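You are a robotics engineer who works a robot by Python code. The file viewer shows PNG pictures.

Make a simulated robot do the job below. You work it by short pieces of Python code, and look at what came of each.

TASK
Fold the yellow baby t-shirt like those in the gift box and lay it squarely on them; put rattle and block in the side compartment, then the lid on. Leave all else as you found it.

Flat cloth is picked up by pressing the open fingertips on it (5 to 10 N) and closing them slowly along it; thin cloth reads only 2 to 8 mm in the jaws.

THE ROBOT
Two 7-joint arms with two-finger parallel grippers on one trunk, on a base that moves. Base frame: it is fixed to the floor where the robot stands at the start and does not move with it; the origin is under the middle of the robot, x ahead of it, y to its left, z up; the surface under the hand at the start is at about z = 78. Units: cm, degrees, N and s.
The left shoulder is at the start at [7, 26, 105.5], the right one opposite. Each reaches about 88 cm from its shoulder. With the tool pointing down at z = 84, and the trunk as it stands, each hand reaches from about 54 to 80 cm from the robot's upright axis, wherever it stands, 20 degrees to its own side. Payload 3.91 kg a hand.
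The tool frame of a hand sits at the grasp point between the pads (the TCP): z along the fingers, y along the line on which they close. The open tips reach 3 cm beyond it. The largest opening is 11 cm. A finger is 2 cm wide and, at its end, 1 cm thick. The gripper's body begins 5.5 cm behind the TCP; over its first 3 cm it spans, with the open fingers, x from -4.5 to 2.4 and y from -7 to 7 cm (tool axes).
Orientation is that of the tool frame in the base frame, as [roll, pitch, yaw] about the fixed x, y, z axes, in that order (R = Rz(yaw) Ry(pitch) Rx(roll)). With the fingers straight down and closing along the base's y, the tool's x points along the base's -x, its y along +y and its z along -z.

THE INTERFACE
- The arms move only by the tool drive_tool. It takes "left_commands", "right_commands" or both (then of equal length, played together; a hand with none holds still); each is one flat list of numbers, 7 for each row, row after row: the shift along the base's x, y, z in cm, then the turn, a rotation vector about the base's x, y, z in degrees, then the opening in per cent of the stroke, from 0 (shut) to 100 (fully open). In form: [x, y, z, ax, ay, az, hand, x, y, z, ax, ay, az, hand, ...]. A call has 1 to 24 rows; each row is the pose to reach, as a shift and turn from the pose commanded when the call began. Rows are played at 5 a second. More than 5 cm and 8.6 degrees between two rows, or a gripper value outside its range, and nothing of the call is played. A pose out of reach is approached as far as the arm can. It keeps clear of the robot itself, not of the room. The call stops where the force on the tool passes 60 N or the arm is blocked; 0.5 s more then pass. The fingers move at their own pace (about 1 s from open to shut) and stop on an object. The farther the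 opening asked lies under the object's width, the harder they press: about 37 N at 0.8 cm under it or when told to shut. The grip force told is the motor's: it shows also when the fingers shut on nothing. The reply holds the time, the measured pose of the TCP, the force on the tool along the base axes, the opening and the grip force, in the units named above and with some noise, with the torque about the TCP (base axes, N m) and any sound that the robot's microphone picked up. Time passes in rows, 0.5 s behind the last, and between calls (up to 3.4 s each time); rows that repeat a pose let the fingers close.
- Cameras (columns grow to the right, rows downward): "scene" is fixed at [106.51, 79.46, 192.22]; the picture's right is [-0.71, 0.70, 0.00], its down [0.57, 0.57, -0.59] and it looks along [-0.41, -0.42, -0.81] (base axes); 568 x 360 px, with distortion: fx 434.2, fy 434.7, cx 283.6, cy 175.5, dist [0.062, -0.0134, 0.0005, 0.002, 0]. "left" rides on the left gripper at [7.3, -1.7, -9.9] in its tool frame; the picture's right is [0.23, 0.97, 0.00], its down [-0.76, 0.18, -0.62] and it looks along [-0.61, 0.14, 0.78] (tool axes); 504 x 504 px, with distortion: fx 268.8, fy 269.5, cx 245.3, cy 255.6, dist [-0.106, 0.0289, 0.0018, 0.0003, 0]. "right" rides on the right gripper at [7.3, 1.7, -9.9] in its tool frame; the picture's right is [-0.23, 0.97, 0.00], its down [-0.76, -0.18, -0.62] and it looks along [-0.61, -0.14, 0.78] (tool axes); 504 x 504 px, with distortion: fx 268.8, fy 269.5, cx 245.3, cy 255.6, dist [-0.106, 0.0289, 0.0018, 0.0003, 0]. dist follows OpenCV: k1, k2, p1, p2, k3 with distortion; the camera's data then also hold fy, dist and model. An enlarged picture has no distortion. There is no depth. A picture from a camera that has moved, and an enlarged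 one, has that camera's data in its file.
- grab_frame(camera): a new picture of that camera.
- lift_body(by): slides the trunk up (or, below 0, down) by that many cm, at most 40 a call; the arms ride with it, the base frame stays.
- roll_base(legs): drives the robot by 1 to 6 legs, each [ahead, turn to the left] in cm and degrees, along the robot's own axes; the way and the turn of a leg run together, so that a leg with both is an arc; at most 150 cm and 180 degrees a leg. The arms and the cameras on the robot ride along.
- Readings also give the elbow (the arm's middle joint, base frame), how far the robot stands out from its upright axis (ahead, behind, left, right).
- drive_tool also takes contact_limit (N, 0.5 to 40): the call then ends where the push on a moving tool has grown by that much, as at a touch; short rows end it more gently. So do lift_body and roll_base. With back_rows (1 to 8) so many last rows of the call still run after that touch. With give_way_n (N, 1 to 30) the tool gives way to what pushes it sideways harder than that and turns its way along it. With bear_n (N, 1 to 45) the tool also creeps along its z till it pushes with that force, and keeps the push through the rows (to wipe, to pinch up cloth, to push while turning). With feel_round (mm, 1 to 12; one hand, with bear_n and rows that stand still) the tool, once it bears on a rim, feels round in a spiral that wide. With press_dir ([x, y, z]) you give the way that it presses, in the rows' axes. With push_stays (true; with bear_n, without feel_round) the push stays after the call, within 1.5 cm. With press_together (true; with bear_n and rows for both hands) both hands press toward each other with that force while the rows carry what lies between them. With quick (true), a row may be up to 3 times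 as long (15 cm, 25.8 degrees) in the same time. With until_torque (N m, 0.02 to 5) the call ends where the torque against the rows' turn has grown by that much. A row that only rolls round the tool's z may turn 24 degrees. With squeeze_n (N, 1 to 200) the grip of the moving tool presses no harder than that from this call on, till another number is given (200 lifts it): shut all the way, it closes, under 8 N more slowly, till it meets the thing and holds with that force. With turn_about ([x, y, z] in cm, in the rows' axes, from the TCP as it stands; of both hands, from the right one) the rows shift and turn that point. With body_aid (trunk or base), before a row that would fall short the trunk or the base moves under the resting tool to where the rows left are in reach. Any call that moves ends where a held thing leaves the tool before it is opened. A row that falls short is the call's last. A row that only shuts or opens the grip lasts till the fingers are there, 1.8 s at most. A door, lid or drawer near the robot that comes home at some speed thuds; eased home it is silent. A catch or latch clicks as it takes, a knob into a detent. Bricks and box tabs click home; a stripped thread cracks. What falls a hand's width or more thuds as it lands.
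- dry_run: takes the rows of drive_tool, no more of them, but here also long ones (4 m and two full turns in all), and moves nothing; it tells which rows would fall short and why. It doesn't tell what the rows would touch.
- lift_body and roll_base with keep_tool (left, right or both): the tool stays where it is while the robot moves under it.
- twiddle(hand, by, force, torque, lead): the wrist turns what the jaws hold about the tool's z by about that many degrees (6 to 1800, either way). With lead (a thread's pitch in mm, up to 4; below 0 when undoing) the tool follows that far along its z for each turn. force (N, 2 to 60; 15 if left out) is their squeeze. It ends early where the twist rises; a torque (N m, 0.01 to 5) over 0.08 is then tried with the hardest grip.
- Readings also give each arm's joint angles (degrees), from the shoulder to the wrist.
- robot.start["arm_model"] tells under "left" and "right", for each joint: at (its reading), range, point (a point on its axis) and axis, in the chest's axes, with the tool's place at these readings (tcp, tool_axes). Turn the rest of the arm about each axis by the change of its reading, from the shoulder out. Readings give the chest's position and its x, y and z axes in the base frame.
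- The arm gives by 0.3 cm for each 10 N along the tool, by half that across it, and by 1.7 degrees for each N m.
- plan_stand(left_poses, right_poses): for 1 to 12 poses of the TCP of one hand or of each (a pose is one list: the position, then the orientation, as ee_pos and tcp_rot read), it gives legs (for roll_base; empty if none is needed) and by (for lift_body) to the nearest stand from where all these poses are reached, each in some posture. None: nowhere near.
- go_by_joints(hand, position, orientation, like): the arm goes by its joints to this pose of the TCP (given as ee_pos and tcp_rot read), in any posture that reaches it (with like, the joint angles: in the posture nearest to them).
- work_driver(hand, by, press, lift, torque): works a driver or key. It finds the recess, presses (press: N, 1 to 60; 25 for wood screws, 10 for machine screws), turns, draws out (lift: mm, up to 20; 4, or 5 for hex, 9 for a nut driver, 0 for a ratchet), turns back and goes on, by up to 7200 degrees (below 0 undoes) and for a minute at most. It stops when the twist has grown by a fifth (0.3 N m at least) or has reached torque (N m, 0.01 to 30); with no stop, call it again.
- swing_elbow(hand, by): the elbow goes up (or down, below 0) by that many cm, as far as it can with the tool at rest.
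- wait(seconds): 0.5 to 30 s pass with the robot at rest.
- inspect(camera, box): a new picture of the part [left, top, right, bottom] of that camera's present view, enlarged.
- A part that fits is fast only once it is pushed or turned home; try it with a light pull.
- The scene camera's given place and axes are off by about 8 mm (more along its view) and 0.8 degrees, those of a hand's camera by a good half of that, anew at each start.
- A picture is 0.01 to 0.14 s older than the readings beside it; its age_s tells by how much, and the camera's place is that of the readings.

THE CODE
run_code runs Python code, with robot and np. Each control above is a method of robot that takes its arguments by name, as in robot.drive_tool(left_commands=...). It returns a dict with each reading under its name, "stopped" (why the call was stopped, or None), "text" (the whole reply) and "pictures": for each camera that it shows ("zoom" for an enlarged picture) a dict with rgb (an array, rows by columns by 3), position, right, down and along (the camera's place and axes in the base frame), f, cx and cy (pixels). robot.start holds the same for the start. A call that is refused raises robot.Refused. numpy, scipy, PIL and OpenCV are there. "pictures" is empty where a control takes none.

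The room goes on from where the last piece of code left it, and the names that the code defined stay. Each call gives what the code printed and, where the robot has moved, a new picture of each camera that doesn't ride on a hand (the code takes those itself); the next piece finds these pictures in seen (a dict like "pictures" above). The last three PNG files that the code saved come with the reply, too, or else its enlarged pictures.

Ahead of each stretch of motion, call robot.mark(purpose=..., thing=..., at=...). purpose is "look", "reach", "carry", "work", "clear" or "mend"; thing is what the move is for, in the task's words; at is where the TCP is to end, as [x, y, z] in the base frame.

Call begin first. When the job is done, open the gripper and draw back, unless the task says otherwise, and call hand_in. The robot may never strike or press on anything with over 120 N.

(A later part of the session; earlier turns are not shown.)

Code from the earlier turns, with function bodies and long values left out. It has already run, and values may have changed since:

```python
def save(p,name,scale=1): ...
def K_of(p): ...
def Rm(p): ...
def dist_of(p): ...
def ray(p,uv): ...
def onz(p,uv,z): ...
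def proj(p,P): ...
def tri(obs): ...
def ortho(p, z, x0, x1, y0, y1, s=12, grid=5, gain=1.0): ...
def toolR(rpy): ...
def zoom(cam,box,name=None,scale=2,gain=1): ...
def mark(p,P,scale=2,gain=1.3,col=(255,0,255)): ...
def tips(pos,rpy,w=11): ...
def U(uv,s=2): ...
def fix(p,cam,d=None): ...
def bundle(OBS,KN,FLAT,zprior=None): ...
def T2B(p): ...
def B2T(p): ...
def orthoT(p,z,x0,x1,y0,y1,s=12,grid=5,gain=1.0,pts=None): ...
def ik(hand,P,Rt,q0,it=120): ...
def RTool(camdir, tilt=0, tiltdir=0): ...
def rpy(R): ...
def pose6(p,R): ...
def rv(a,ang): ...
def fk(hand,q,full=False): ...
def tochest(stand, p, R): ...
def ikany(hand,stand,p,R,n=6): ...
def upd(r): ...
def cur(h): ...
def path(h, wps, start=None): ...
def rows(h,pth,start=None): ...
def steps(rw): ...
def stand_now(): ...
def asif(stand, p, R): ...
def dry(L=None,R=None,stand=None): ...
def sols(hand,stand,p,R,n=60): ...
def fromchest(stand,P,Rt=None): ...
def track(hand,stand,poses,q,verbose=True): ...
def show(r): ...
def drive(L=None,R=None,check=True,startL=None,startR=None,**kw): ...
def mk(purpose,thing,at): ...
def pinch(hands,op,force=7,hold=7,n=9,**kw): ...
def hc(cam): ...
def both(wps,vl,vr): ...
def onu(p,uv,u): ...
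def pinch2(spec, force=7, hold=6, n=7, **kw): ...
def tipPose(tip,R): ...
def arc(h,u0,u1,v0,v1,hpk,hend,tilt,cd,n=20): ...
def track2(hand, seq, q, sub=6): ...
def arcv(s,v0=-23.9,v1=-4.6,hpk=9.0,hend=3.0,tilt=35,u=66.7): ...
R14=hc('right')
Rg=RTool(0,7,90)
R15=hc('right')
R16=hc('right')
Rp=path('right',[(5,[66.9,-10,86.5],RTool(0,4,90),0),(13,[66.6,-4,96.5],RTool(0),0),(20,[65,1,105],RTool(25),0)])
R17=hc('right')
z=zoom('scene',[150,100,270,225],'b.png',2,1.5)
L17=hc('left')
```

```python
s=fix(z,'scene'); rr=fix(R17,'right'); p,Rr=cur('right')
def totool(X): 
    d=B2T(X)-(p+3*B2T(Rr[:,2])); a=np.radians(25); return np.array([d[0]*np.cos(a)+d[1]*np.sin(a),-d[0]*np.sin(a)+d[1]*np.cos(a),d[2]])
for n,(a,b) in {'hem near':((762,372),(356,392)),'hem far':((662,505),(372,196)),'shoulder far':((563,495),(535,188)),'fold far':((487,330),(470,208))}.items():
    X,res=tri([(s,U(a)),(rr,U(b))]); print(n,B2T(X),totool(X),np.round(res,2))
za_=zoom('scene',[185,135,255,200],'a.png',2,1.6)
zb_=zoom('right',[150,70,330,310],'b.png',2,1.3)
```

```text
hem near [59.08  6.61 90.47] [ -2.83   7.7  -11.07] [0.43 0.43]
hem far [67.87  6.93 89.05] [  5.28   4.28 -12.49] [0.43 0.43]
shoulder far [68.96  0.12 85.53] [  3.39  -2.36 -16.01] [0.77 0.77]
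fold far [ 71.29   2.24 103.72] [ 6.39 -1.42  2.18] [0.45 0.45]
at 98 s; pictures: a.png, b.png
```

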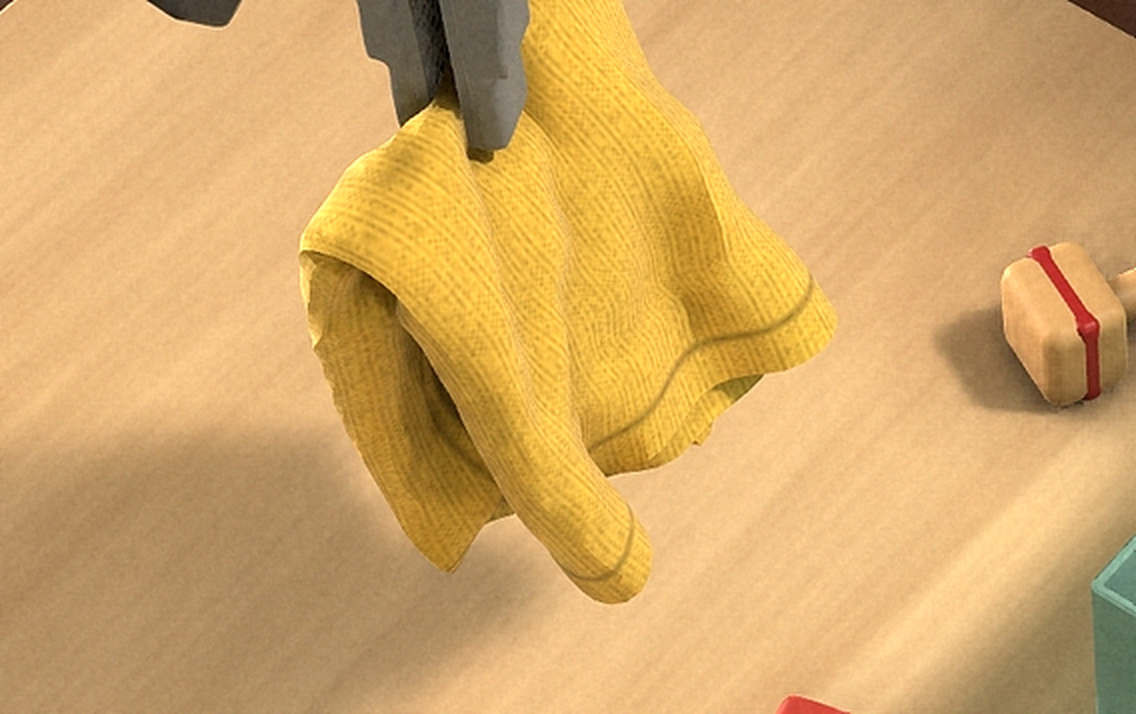

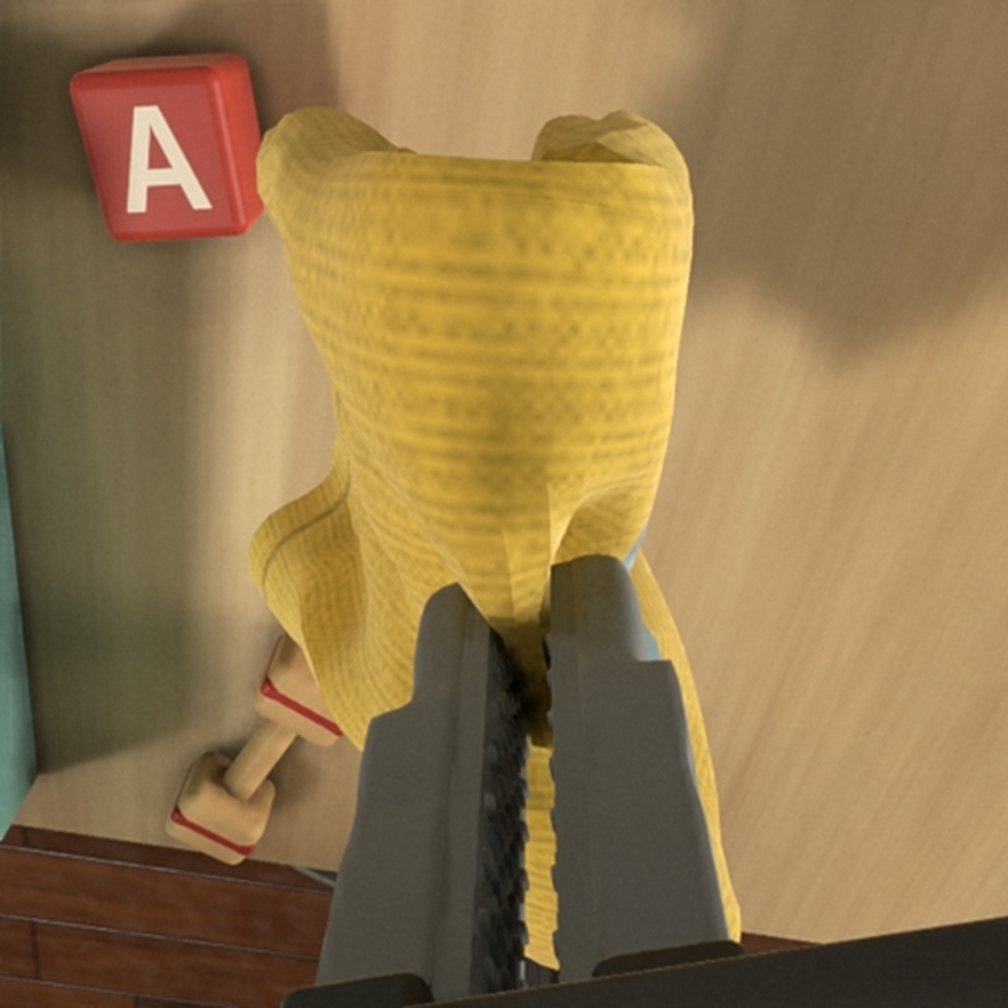

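```python
mk('carry','yellow baby t-shirt',[45,27.4,87])
Rp=path('right',[(8,[62,7,112.5],RTool(48),0),(15,[57,21,113.8],RTool(75),0),(22,[55,27.4,113.3],RTool(90),0)])
r=drive(None,Rp)
R18=hc('right'); save(R18,'a.png',2)
z=zoom('scene',[255,120,395,262],'b.png',2,1.6); Z18=z
L18=hc('left'); zl_=zoom('left',[170,180,370,380],'c.png',2,1.3)
```

```text
steps {'right_commands': (np.float64(2.55), np.float64(3.86))}
dry: every row is in reach
stopped: None t 102.8
left [ 18.69  41.96 122.01] z axis [-0. -0. -1.] F [0.13 0.18 0.5 ] w 6.71 f 0.0 q [162.3, 43.6, -116.8, 129.3, -80.9, 55.0, 91.5]
right [ 55.05  27.42 113.25] z axis [ 0.   -0.01 -1.  ] F [ 0.17 -0.23 -0.4 ] w 0.55 f 29.3 q [131.3, -11.3, -129.9, 65.8, -62.4, 55.7, -74.1]
stand [  5.04  -0.47  29.75 117.52]
> right joints allow a turn about the tool's z of: [260.0, -120.0]
at 104 s; pictures: scene, a.png, b.png, c.png
```

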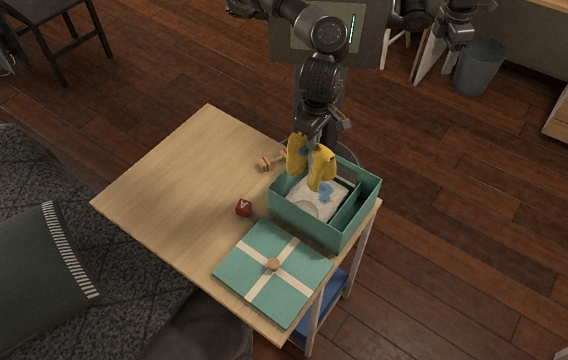

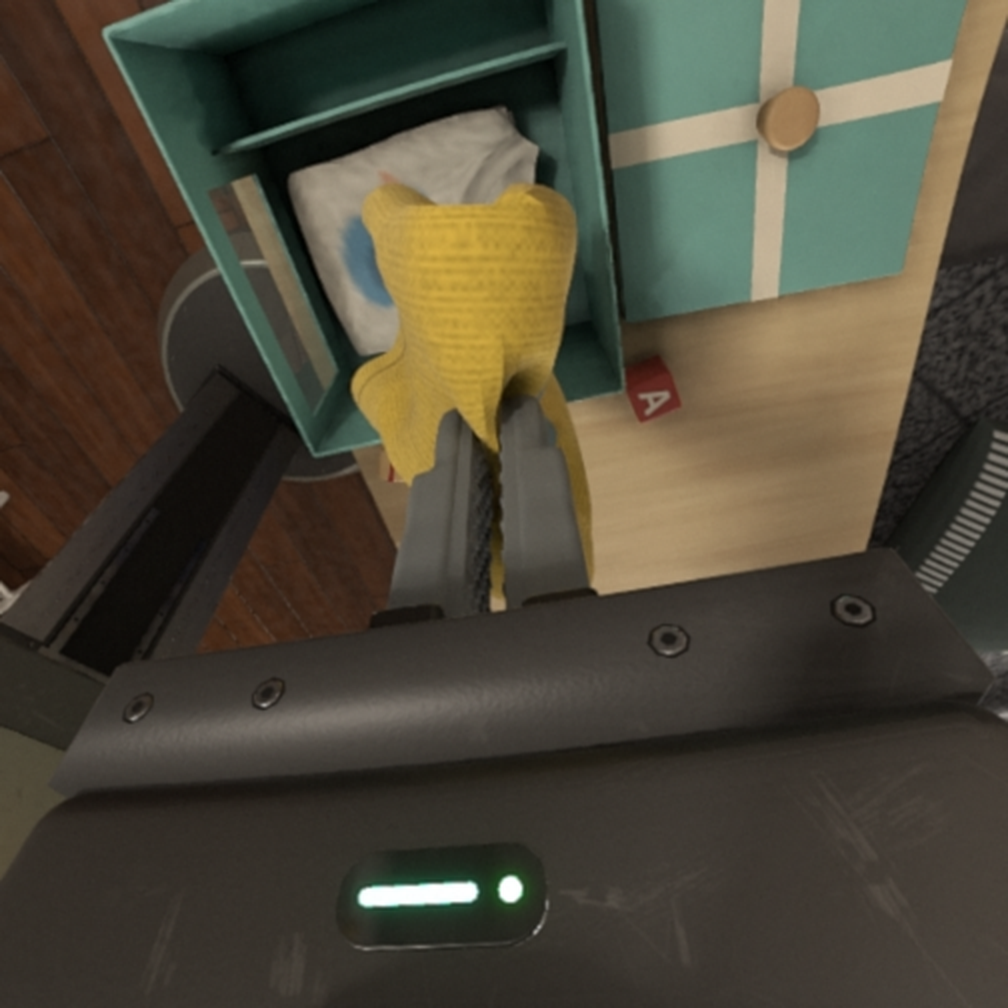

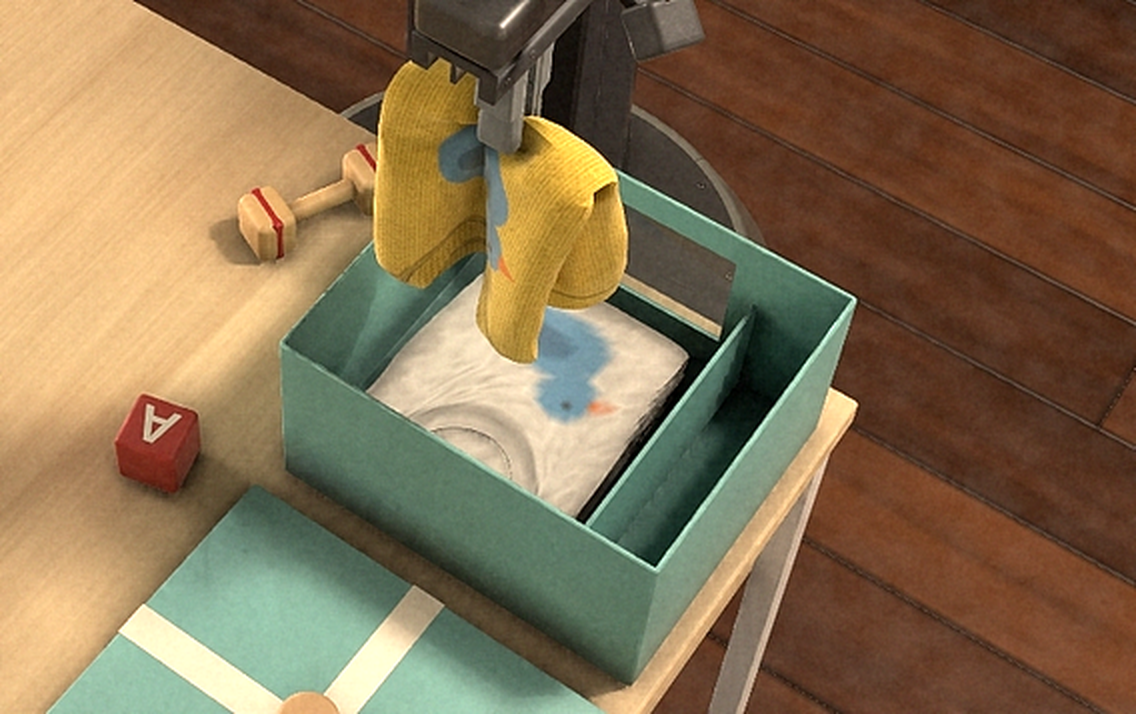

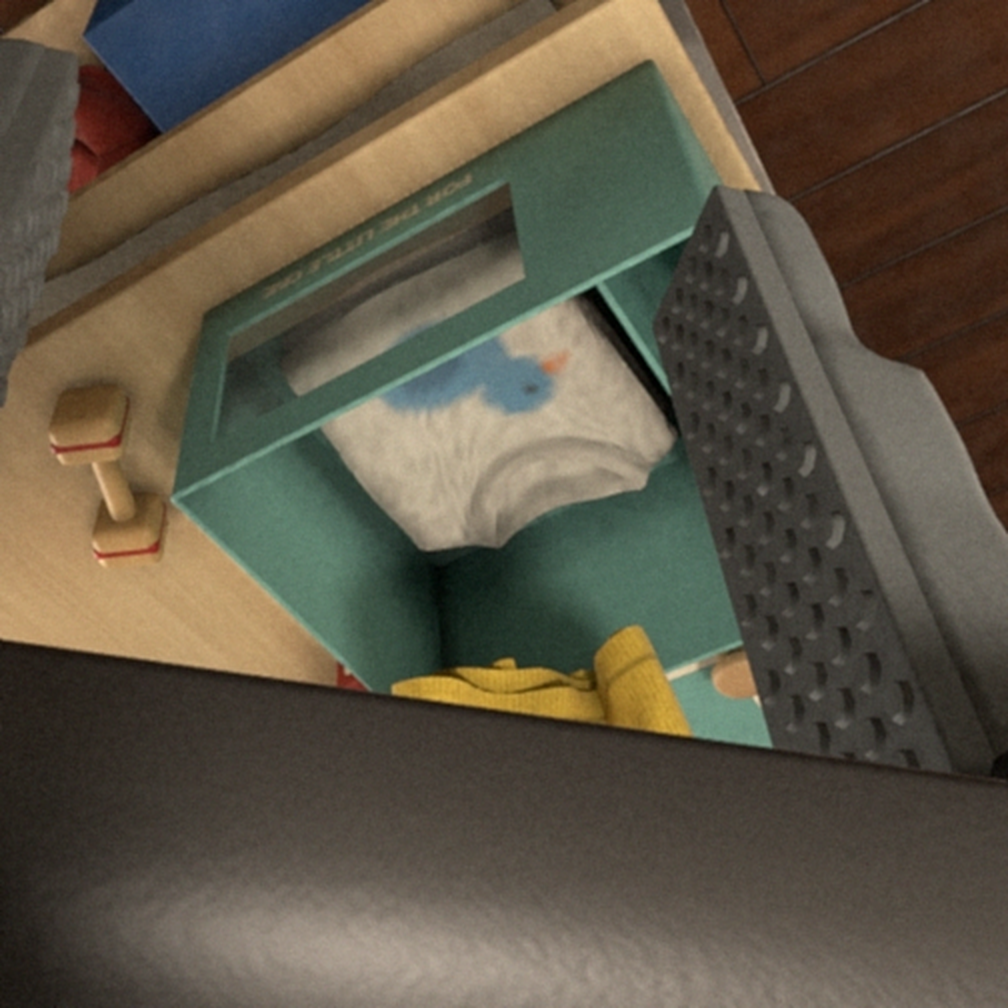

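```python
def W(k,u,zz,th,v=27.4,op=0):
    R=RTool(90,th,0); return (k,tipPose([u,v,zz],R),R,op)
Rp=path('right',[W(7,68,109.5,26),W(9,69,106.5,28),W(14,67.5,97.5,28),W(19,62,95.5,28),W(24,56.5,92.5,25)])
r=drive(None,Rp)
R19=hc('right'); save(R19,'a.png',2)
z=zoom('scene',[250,135,385,262],'b.png',2,1.6)
zl_=zoom('left',[190,200,350,360],'c.png',2,1.3)
```

```text
steps {'right_commands': (np.float64(2.48), np.float64(3.69))}
dry: every row is in reach
stopped: None t 109.5
left [ 18.68  41.95 122.01] z axis [-0. -0. -1.] F [0.05 0.3  0.5 ] w 6.71 f 0.1 q [162.4, 43.5, -116.9, 129.1, -81.1, 55.2, 91.3]
right [55.25 27.36 95.19] z axis [ 0.42  0.   -0.91] F [ 0.9  -0.04 -0.1 ] w 0.55 f 28.6 q [112.4, -12.4, -121.7, 83.8, -70.3, 4.8, -56.5]
stand [  5.04  -0.47  29.75 117.41]
> right joints allow a turn about the tool's z of: [230.0, -110.0]
at 113 s; pictures: scene, a.png, b.png, c.png
```

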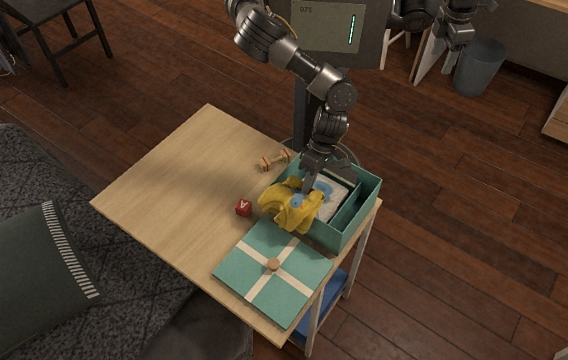

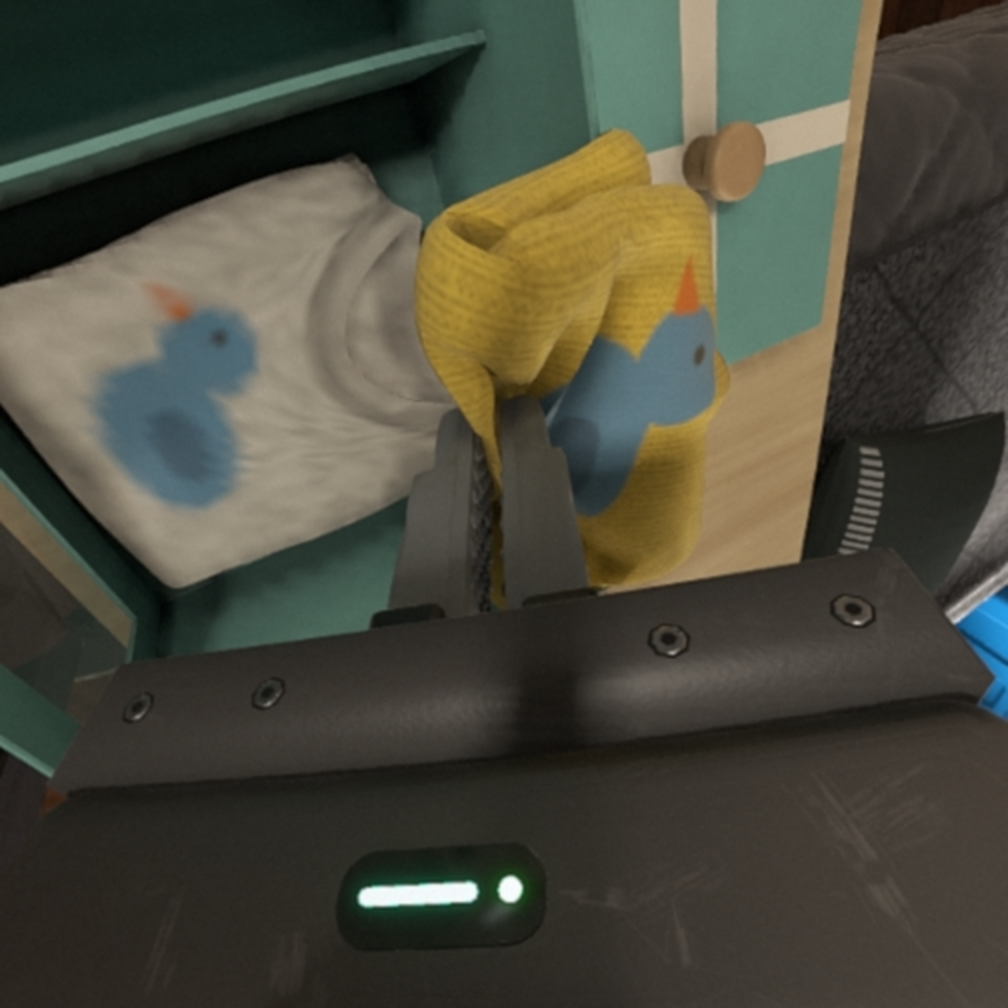

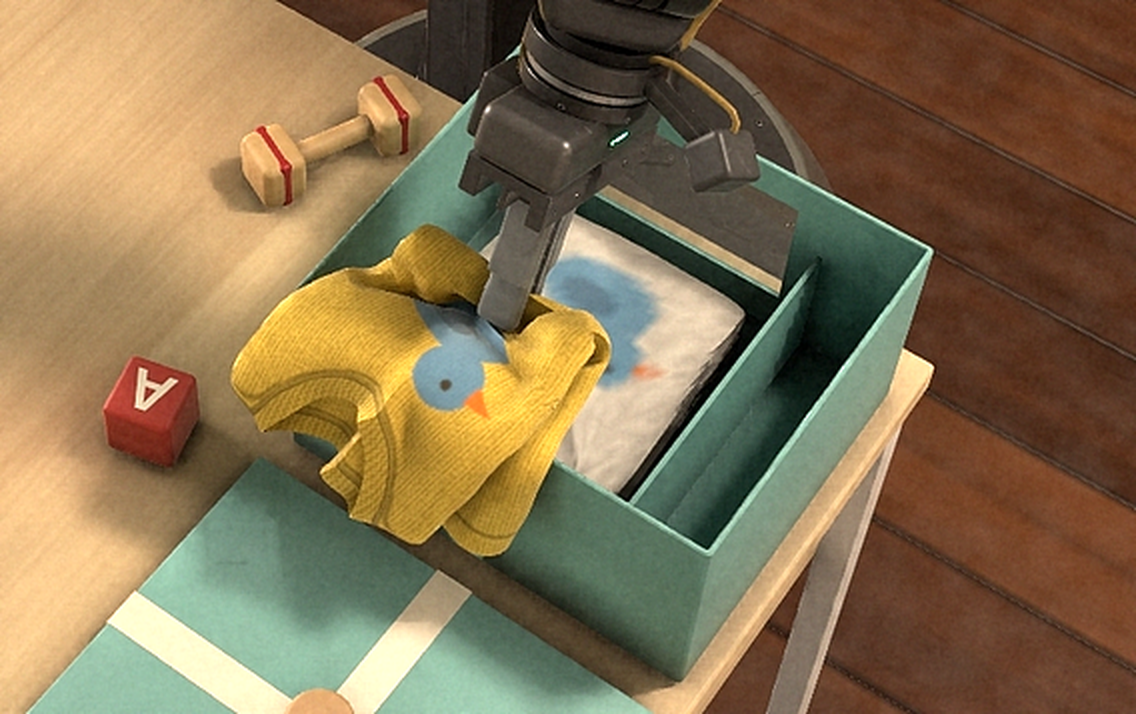

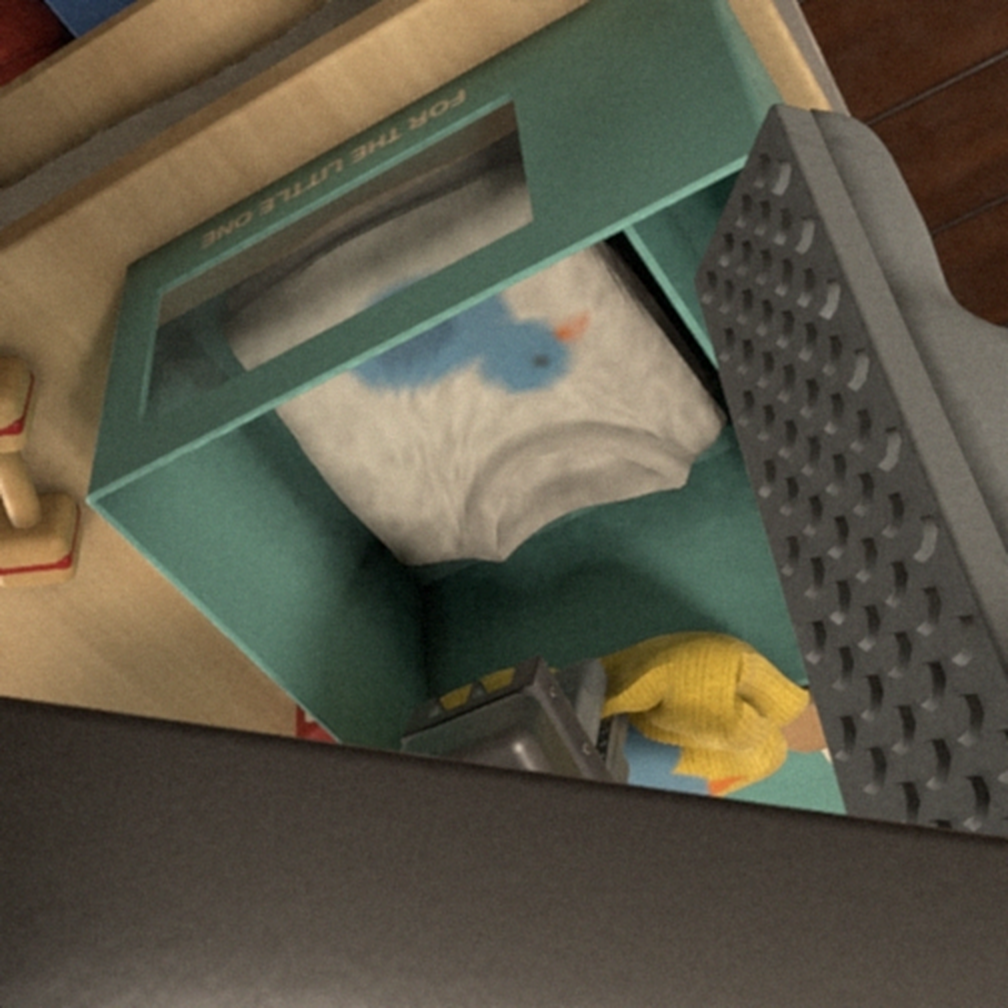

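```python
s=fix(z,'scene'); rr=fix(R19,'right')
for n,(a,b) in {'eye':((447,385),(700,354)),'beak':((486,418),(691,255)),'fold +v':((598,338),(445,212))}.items():
    X,res=tri([(s,U(a)),(rr,U(b))]); print(n,B2T(X),np.round(res,2))
save(np.hstack([orthoT(s,92,45,72,14,42,20,gain=1.5,grid=2),orthoT(rr,92,45,72,14,42,20,gain=1.3,grid=2)]),'a.png')
```

```text
eye [62.55 27.94 93.97] [0.03 0.03]
beak [62.76 30.45 93.49] [0.07 0.07]
fold +v [56.21 32.92 94.35] [0.46 0.46]
at 113 s; pictures: a.png
```

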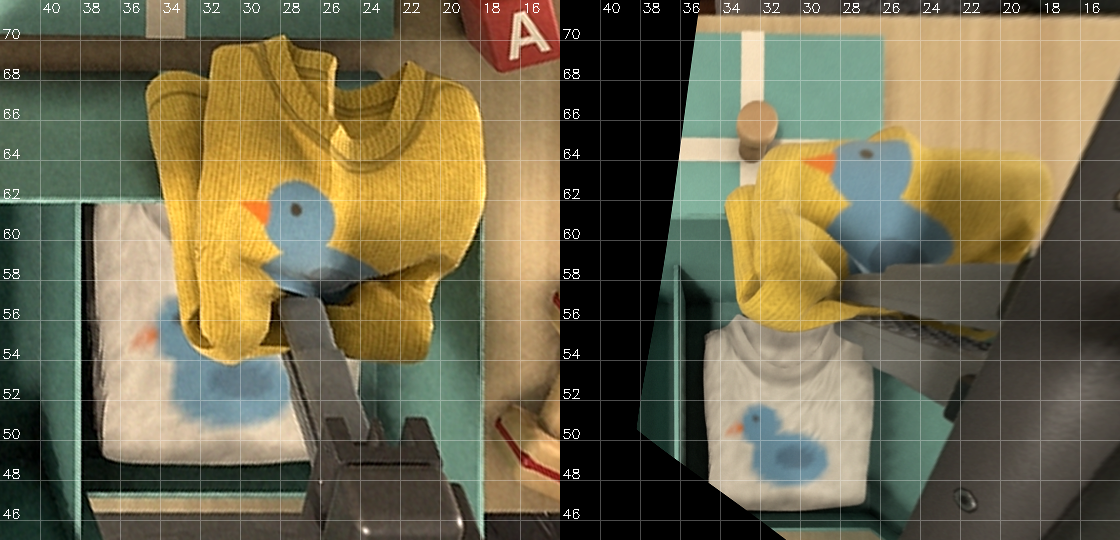

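```python
mk('carry','yellow baby t-shirt',[44.5,28,87.7])
def W(k,u,zz,th,v=27.4,op=0,cd=90):
    R=RTool(cd,th,0); return (k,tipPose([u,v,zz],R),R,op)
Rp=path('right',[W(5,54.3,89.8,20,28.8,cd=92),W(11,51.5,86.3,13,29.0,cd=93),W(16,48,84.9,6,28.7,cd=93),W(21,44.8,84.7,1,28.1,cd=93)])
r=drive(None,Rp)
R20=hc('right'); save(R20,'a.png',2)
z=zoom('scene',[262,145,385,250],'b.png',2,1.8)
zl_=zoom('left',[190,200,350,360],'c.png',2,1.3)
```

```text
steps {'right_commands': (np.float64(0.74), np.float64(1.4))}
dry: every row is in reach
stopped: None t 117.2
left [ 18.67  41.96 122.01] z axis [-0. -0. -1.] F [0.05 0.3  0.3 ] w 6.71 f 0.0 q [162.4, 43.6, -116.9, 129.2, -81.0, 55.1, 91.4]
right [44.79 28.15 87.77] z axis [ 0.02 -0.   -1.  ] F [ 1.06 -0.37  0.5 ] w 0.55 f 28.3 q [102.2, -11.4, -116.5, 83.8, -63.0, 14.2, -57.4]
stand [  5.04  -0.47  29.75 117.47]
> right joints allow a turn about the tool's z of: [230.0, -130.0]
at 118 s; pictures: scene, a.png, b.png, c.png
```

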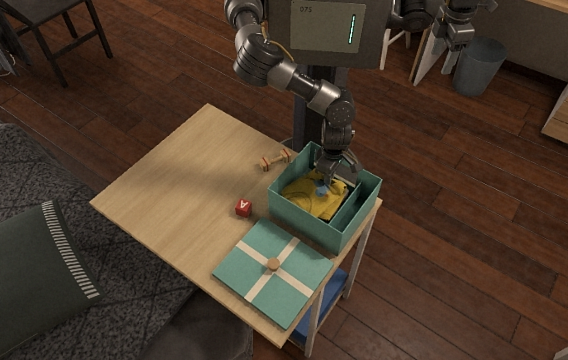

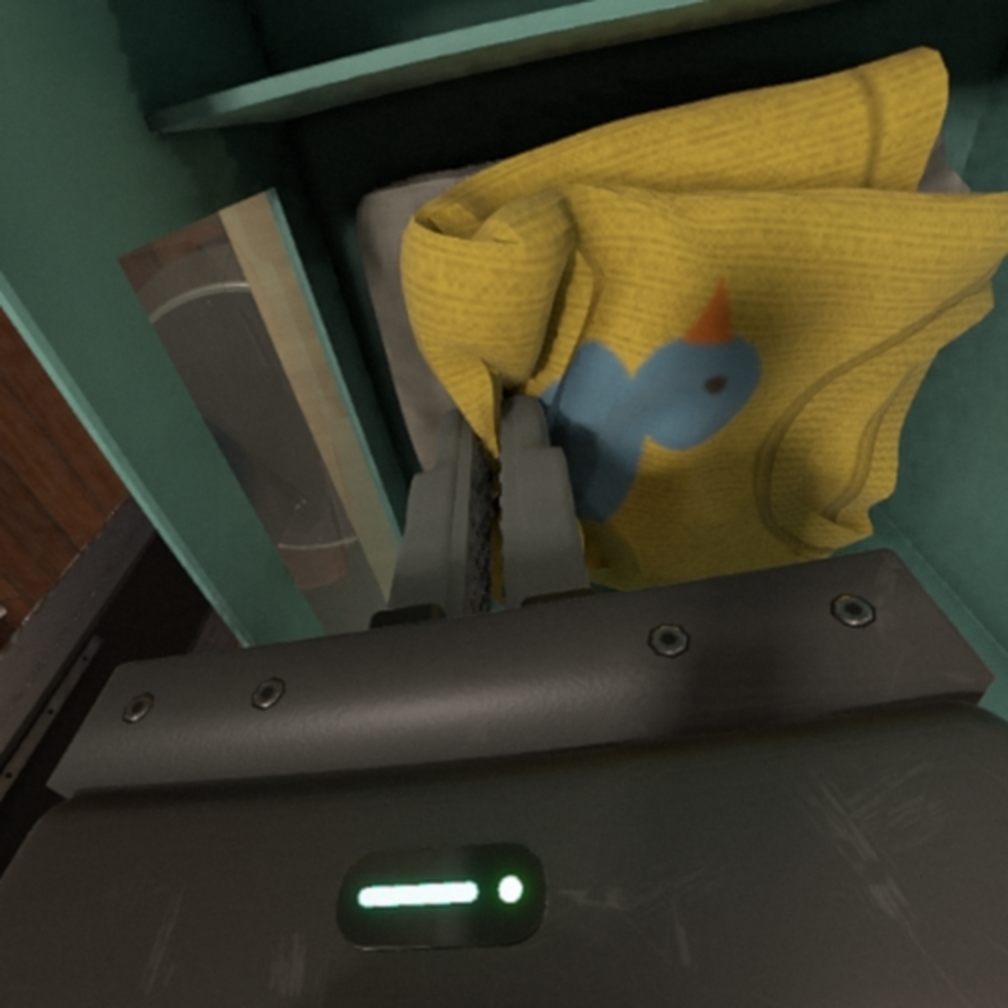

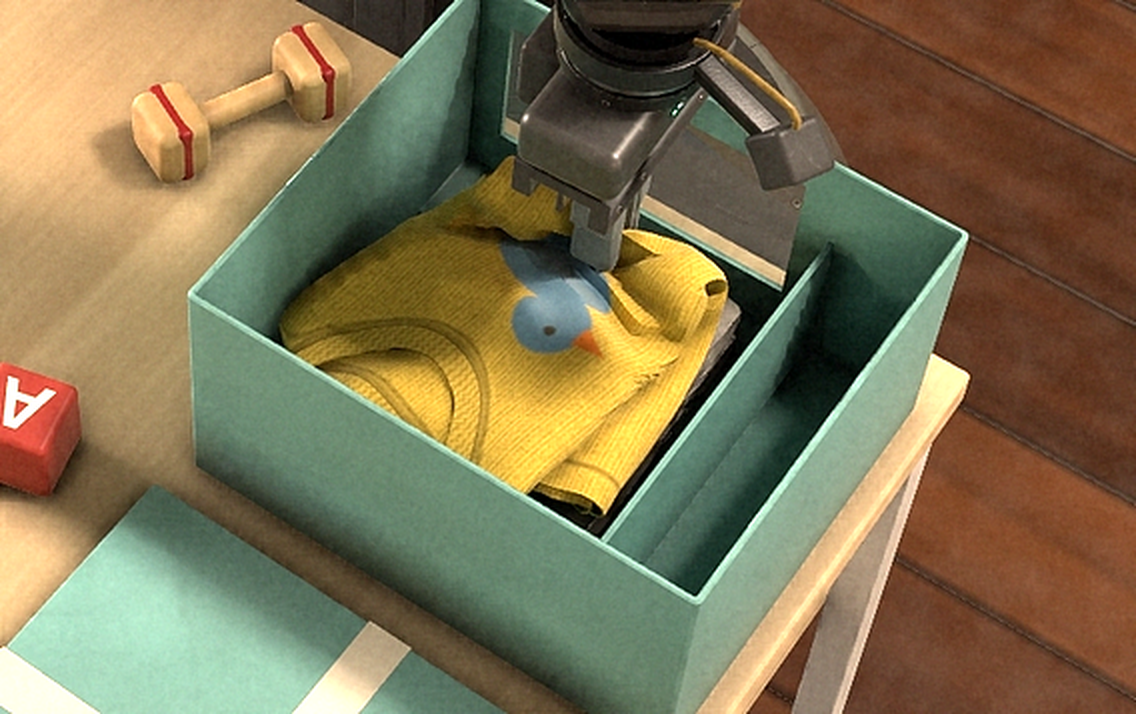

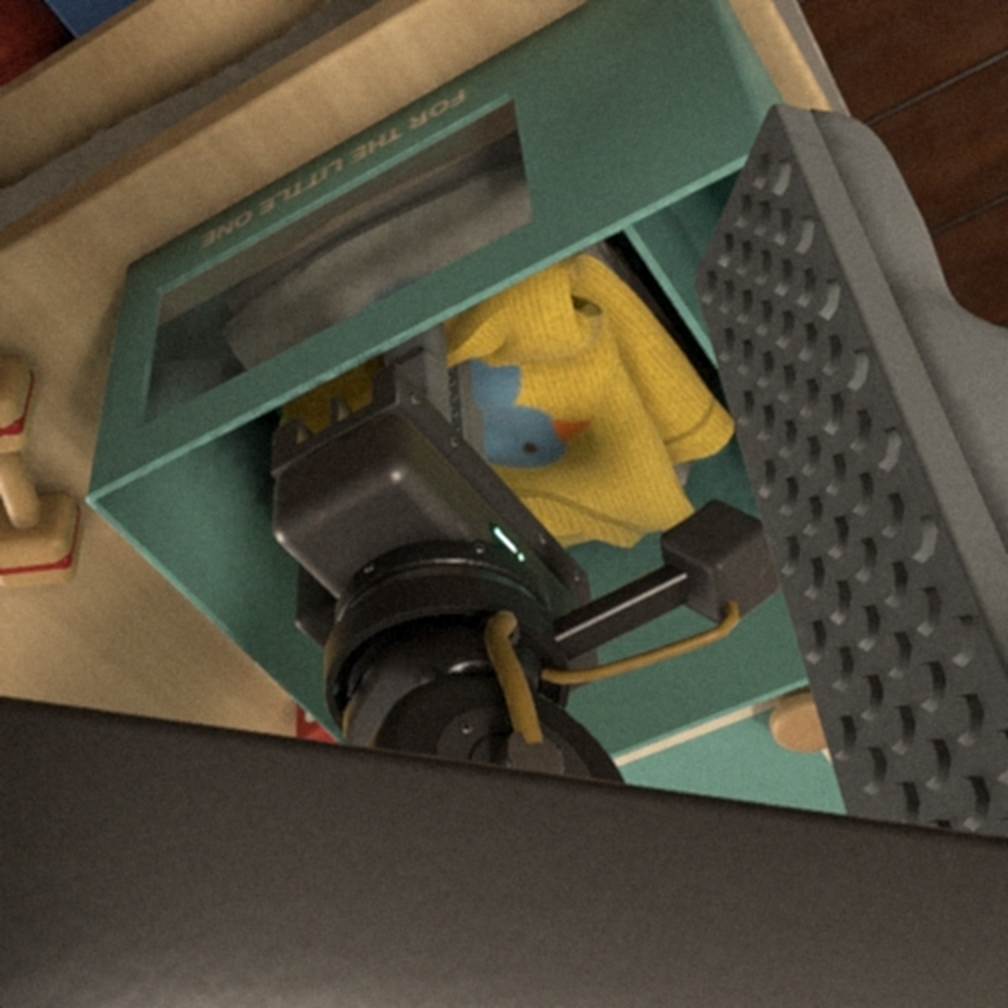

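```python
s=fix(z,'scene'); rr=fix(R20,'right'); ll=fix(zl_,'left')
for n,(a,b,c) in {'eye':((549,330),(715,383),(531,447)),'beak':((601,356),(722,279),(589,424)),'hem +v':((604,514),(938,50),(733,425))}.items():
    X,res=tri([(s,U(a)),(rr,U(b)),(ll,U(c))]); print(n,B2T(X),np.round(res,2))
STK=[(42.3,34.3),(56.9,34.5),(58.8,31.5),(58.8,23.3),(57.2,20.2),(42.4,20.7),(41.7,27.4)]
save(np.hstack([orthoT(s,83.5,38,64,15,41,20,gain=1.7,grid=2,pts=STK),orthoT(rr,83.5,38,64,15,41,20,gain=1.3,grid=2,pts=STK)]),'a.png')
save(orthoT(ll,83.5,38,64,15,41,20,gain=1.3,grid=2,pts=STK),'b.png')
```

```text
eye [50.63 28.91 85.42] [0.03 0.07 0.06]
beak [50.58 31.51 85.65] [0.06 0.13 0.18]
hem +v [55.89 35.23 83.24] [0.11 0.19 0.18]
at 118 s; pictures: a.png, b.png
```

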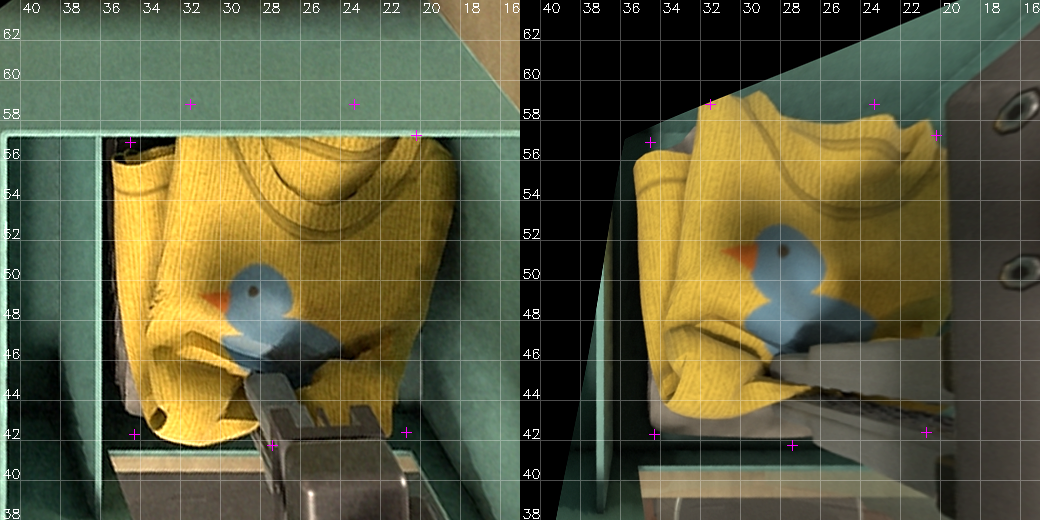

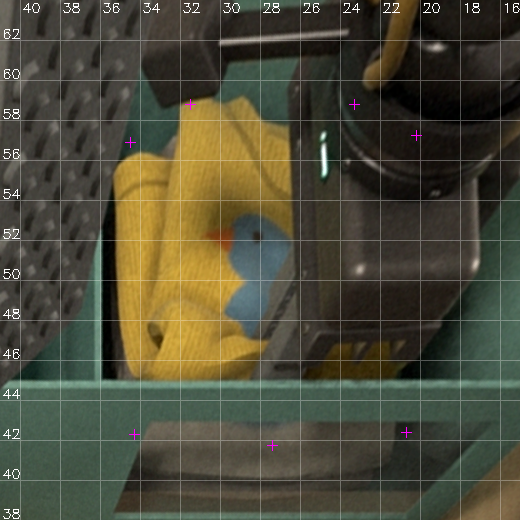

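```python
mk('clear','yellow baby t-shirt',[47,26,101])
Rp=path('right',[W(4,43.8,84.2,0,28.1,0,93),W(7,43.6,84.2,0,28.1,18,93),W(10,43.5,86.5,0,28.1,20,93),W(18,45.5,97,0,26.5,24,90)])
r=drive(None,Rp)
R21=hc('right'); save(R21,'a.png',2)
z=zoom('scene',[262,145,385,250],'b.png',2,1.8)
zl_=zoom('left',[190,200,350,360],None)
s=fix(z,'scene'); rr=fix(R21,'right')
save(np.hstack([orthoT(s,83.8,38,64,15,41,20,gain=1.7,grid=2,pts=STK),orthoT(rr,83.8,38,64,15,41,20,gain=1.3,grid=2,pts=STK)]),'c.png')
```

```text
steps {'right_commands': (np.float64(1.75), np.float64(0.38))}
dry: every row is in reach
stopped: None t 126.6
left [ 18.69  41.94 122.02] z axis [-0. -0. -1.] F [0.23 0.17 0.4 ] w 6.71 f 0.0 q [162.4, 43.6, -116.9, 129.2, -81.0, 55.1, 91.4]
right [ 45.45  26.39 100.04] z axis [-0.    0.01 -1.  ] F [0.31 0.05 0.1 ] w 2.55 f 0.0 q [114.3, -5.5, -107.5, 89.7, -69.9, 24.1, -54.5]
stand [  5.04  -0.47  29.75 117.47]
> right joints allow a turn about the tool's z of: [230.0, -130.0]
at 127 s; pictures: scene, a.png, b.png, c.png
```

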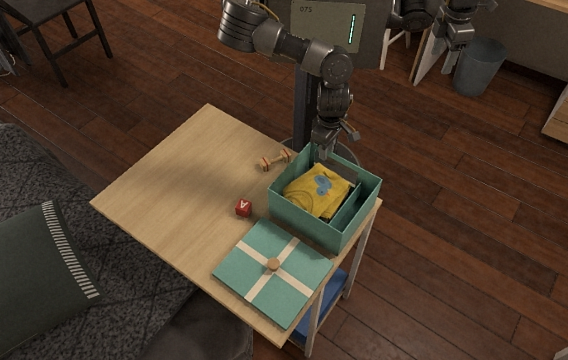

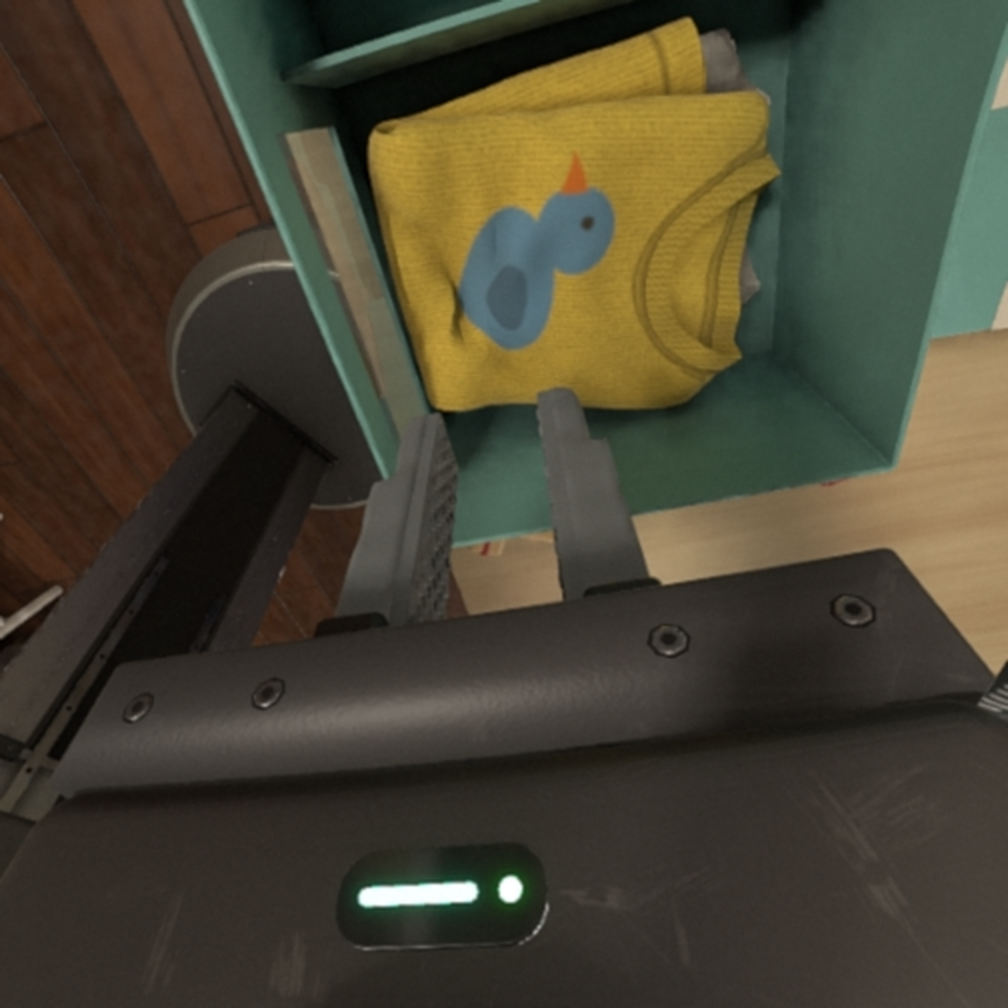

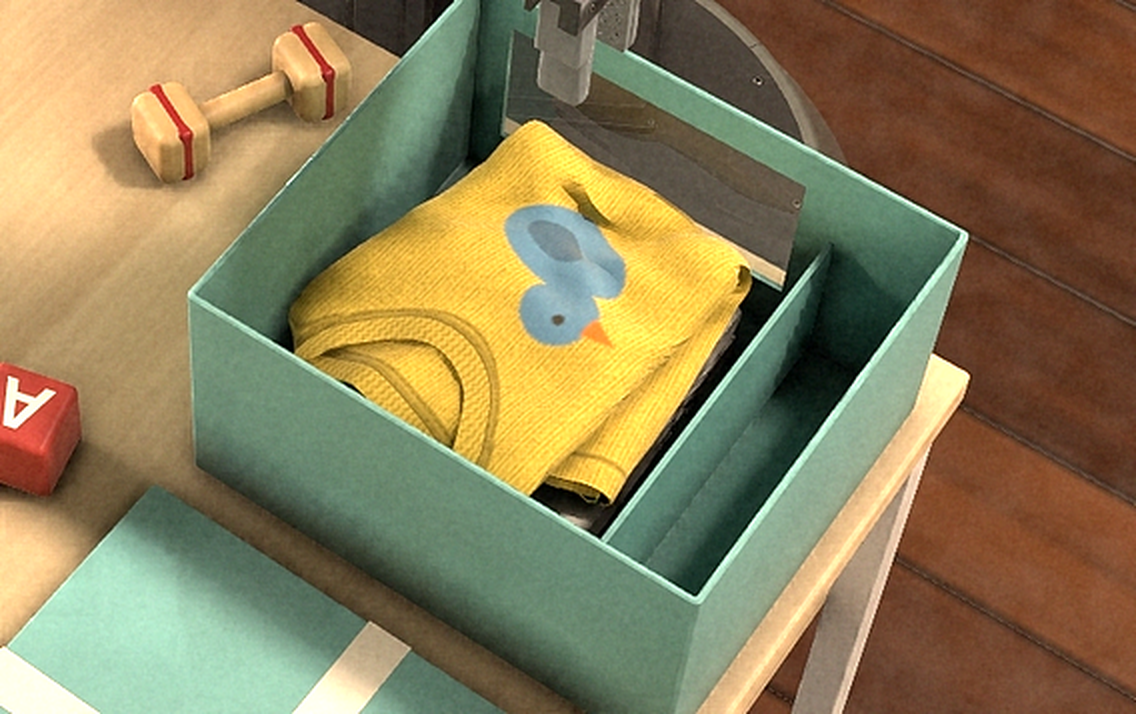

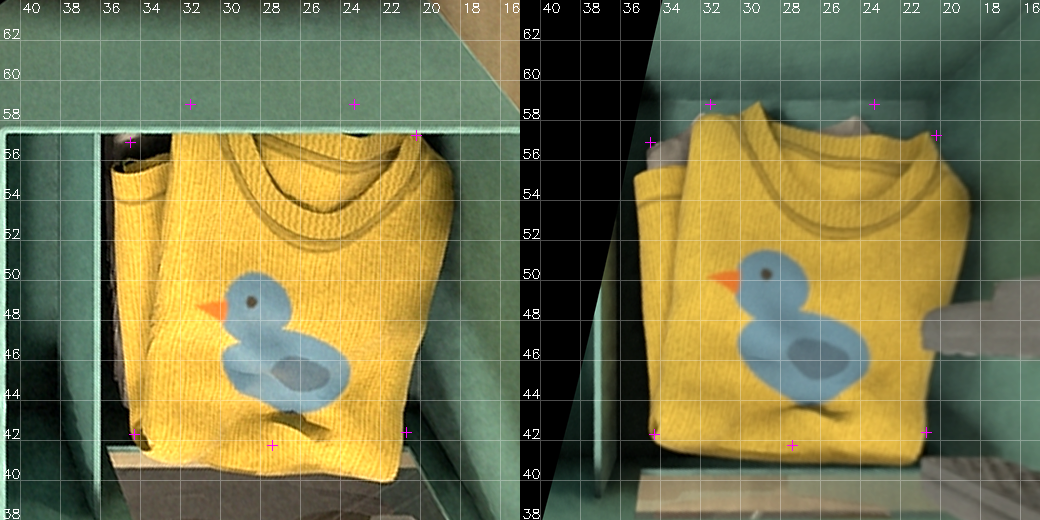

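```python
zb_=zoom('right',[300,0,410,110],'a.png',2,1.5)
zc_=zoom('left',[250,250,320,320],'b.png',2,1.5)
zd_=zoom('scene',[295,192,340,228],'c.png',2,1.8)
```

```text
at 127 s; pictures: a.png, b.png, c.png
```

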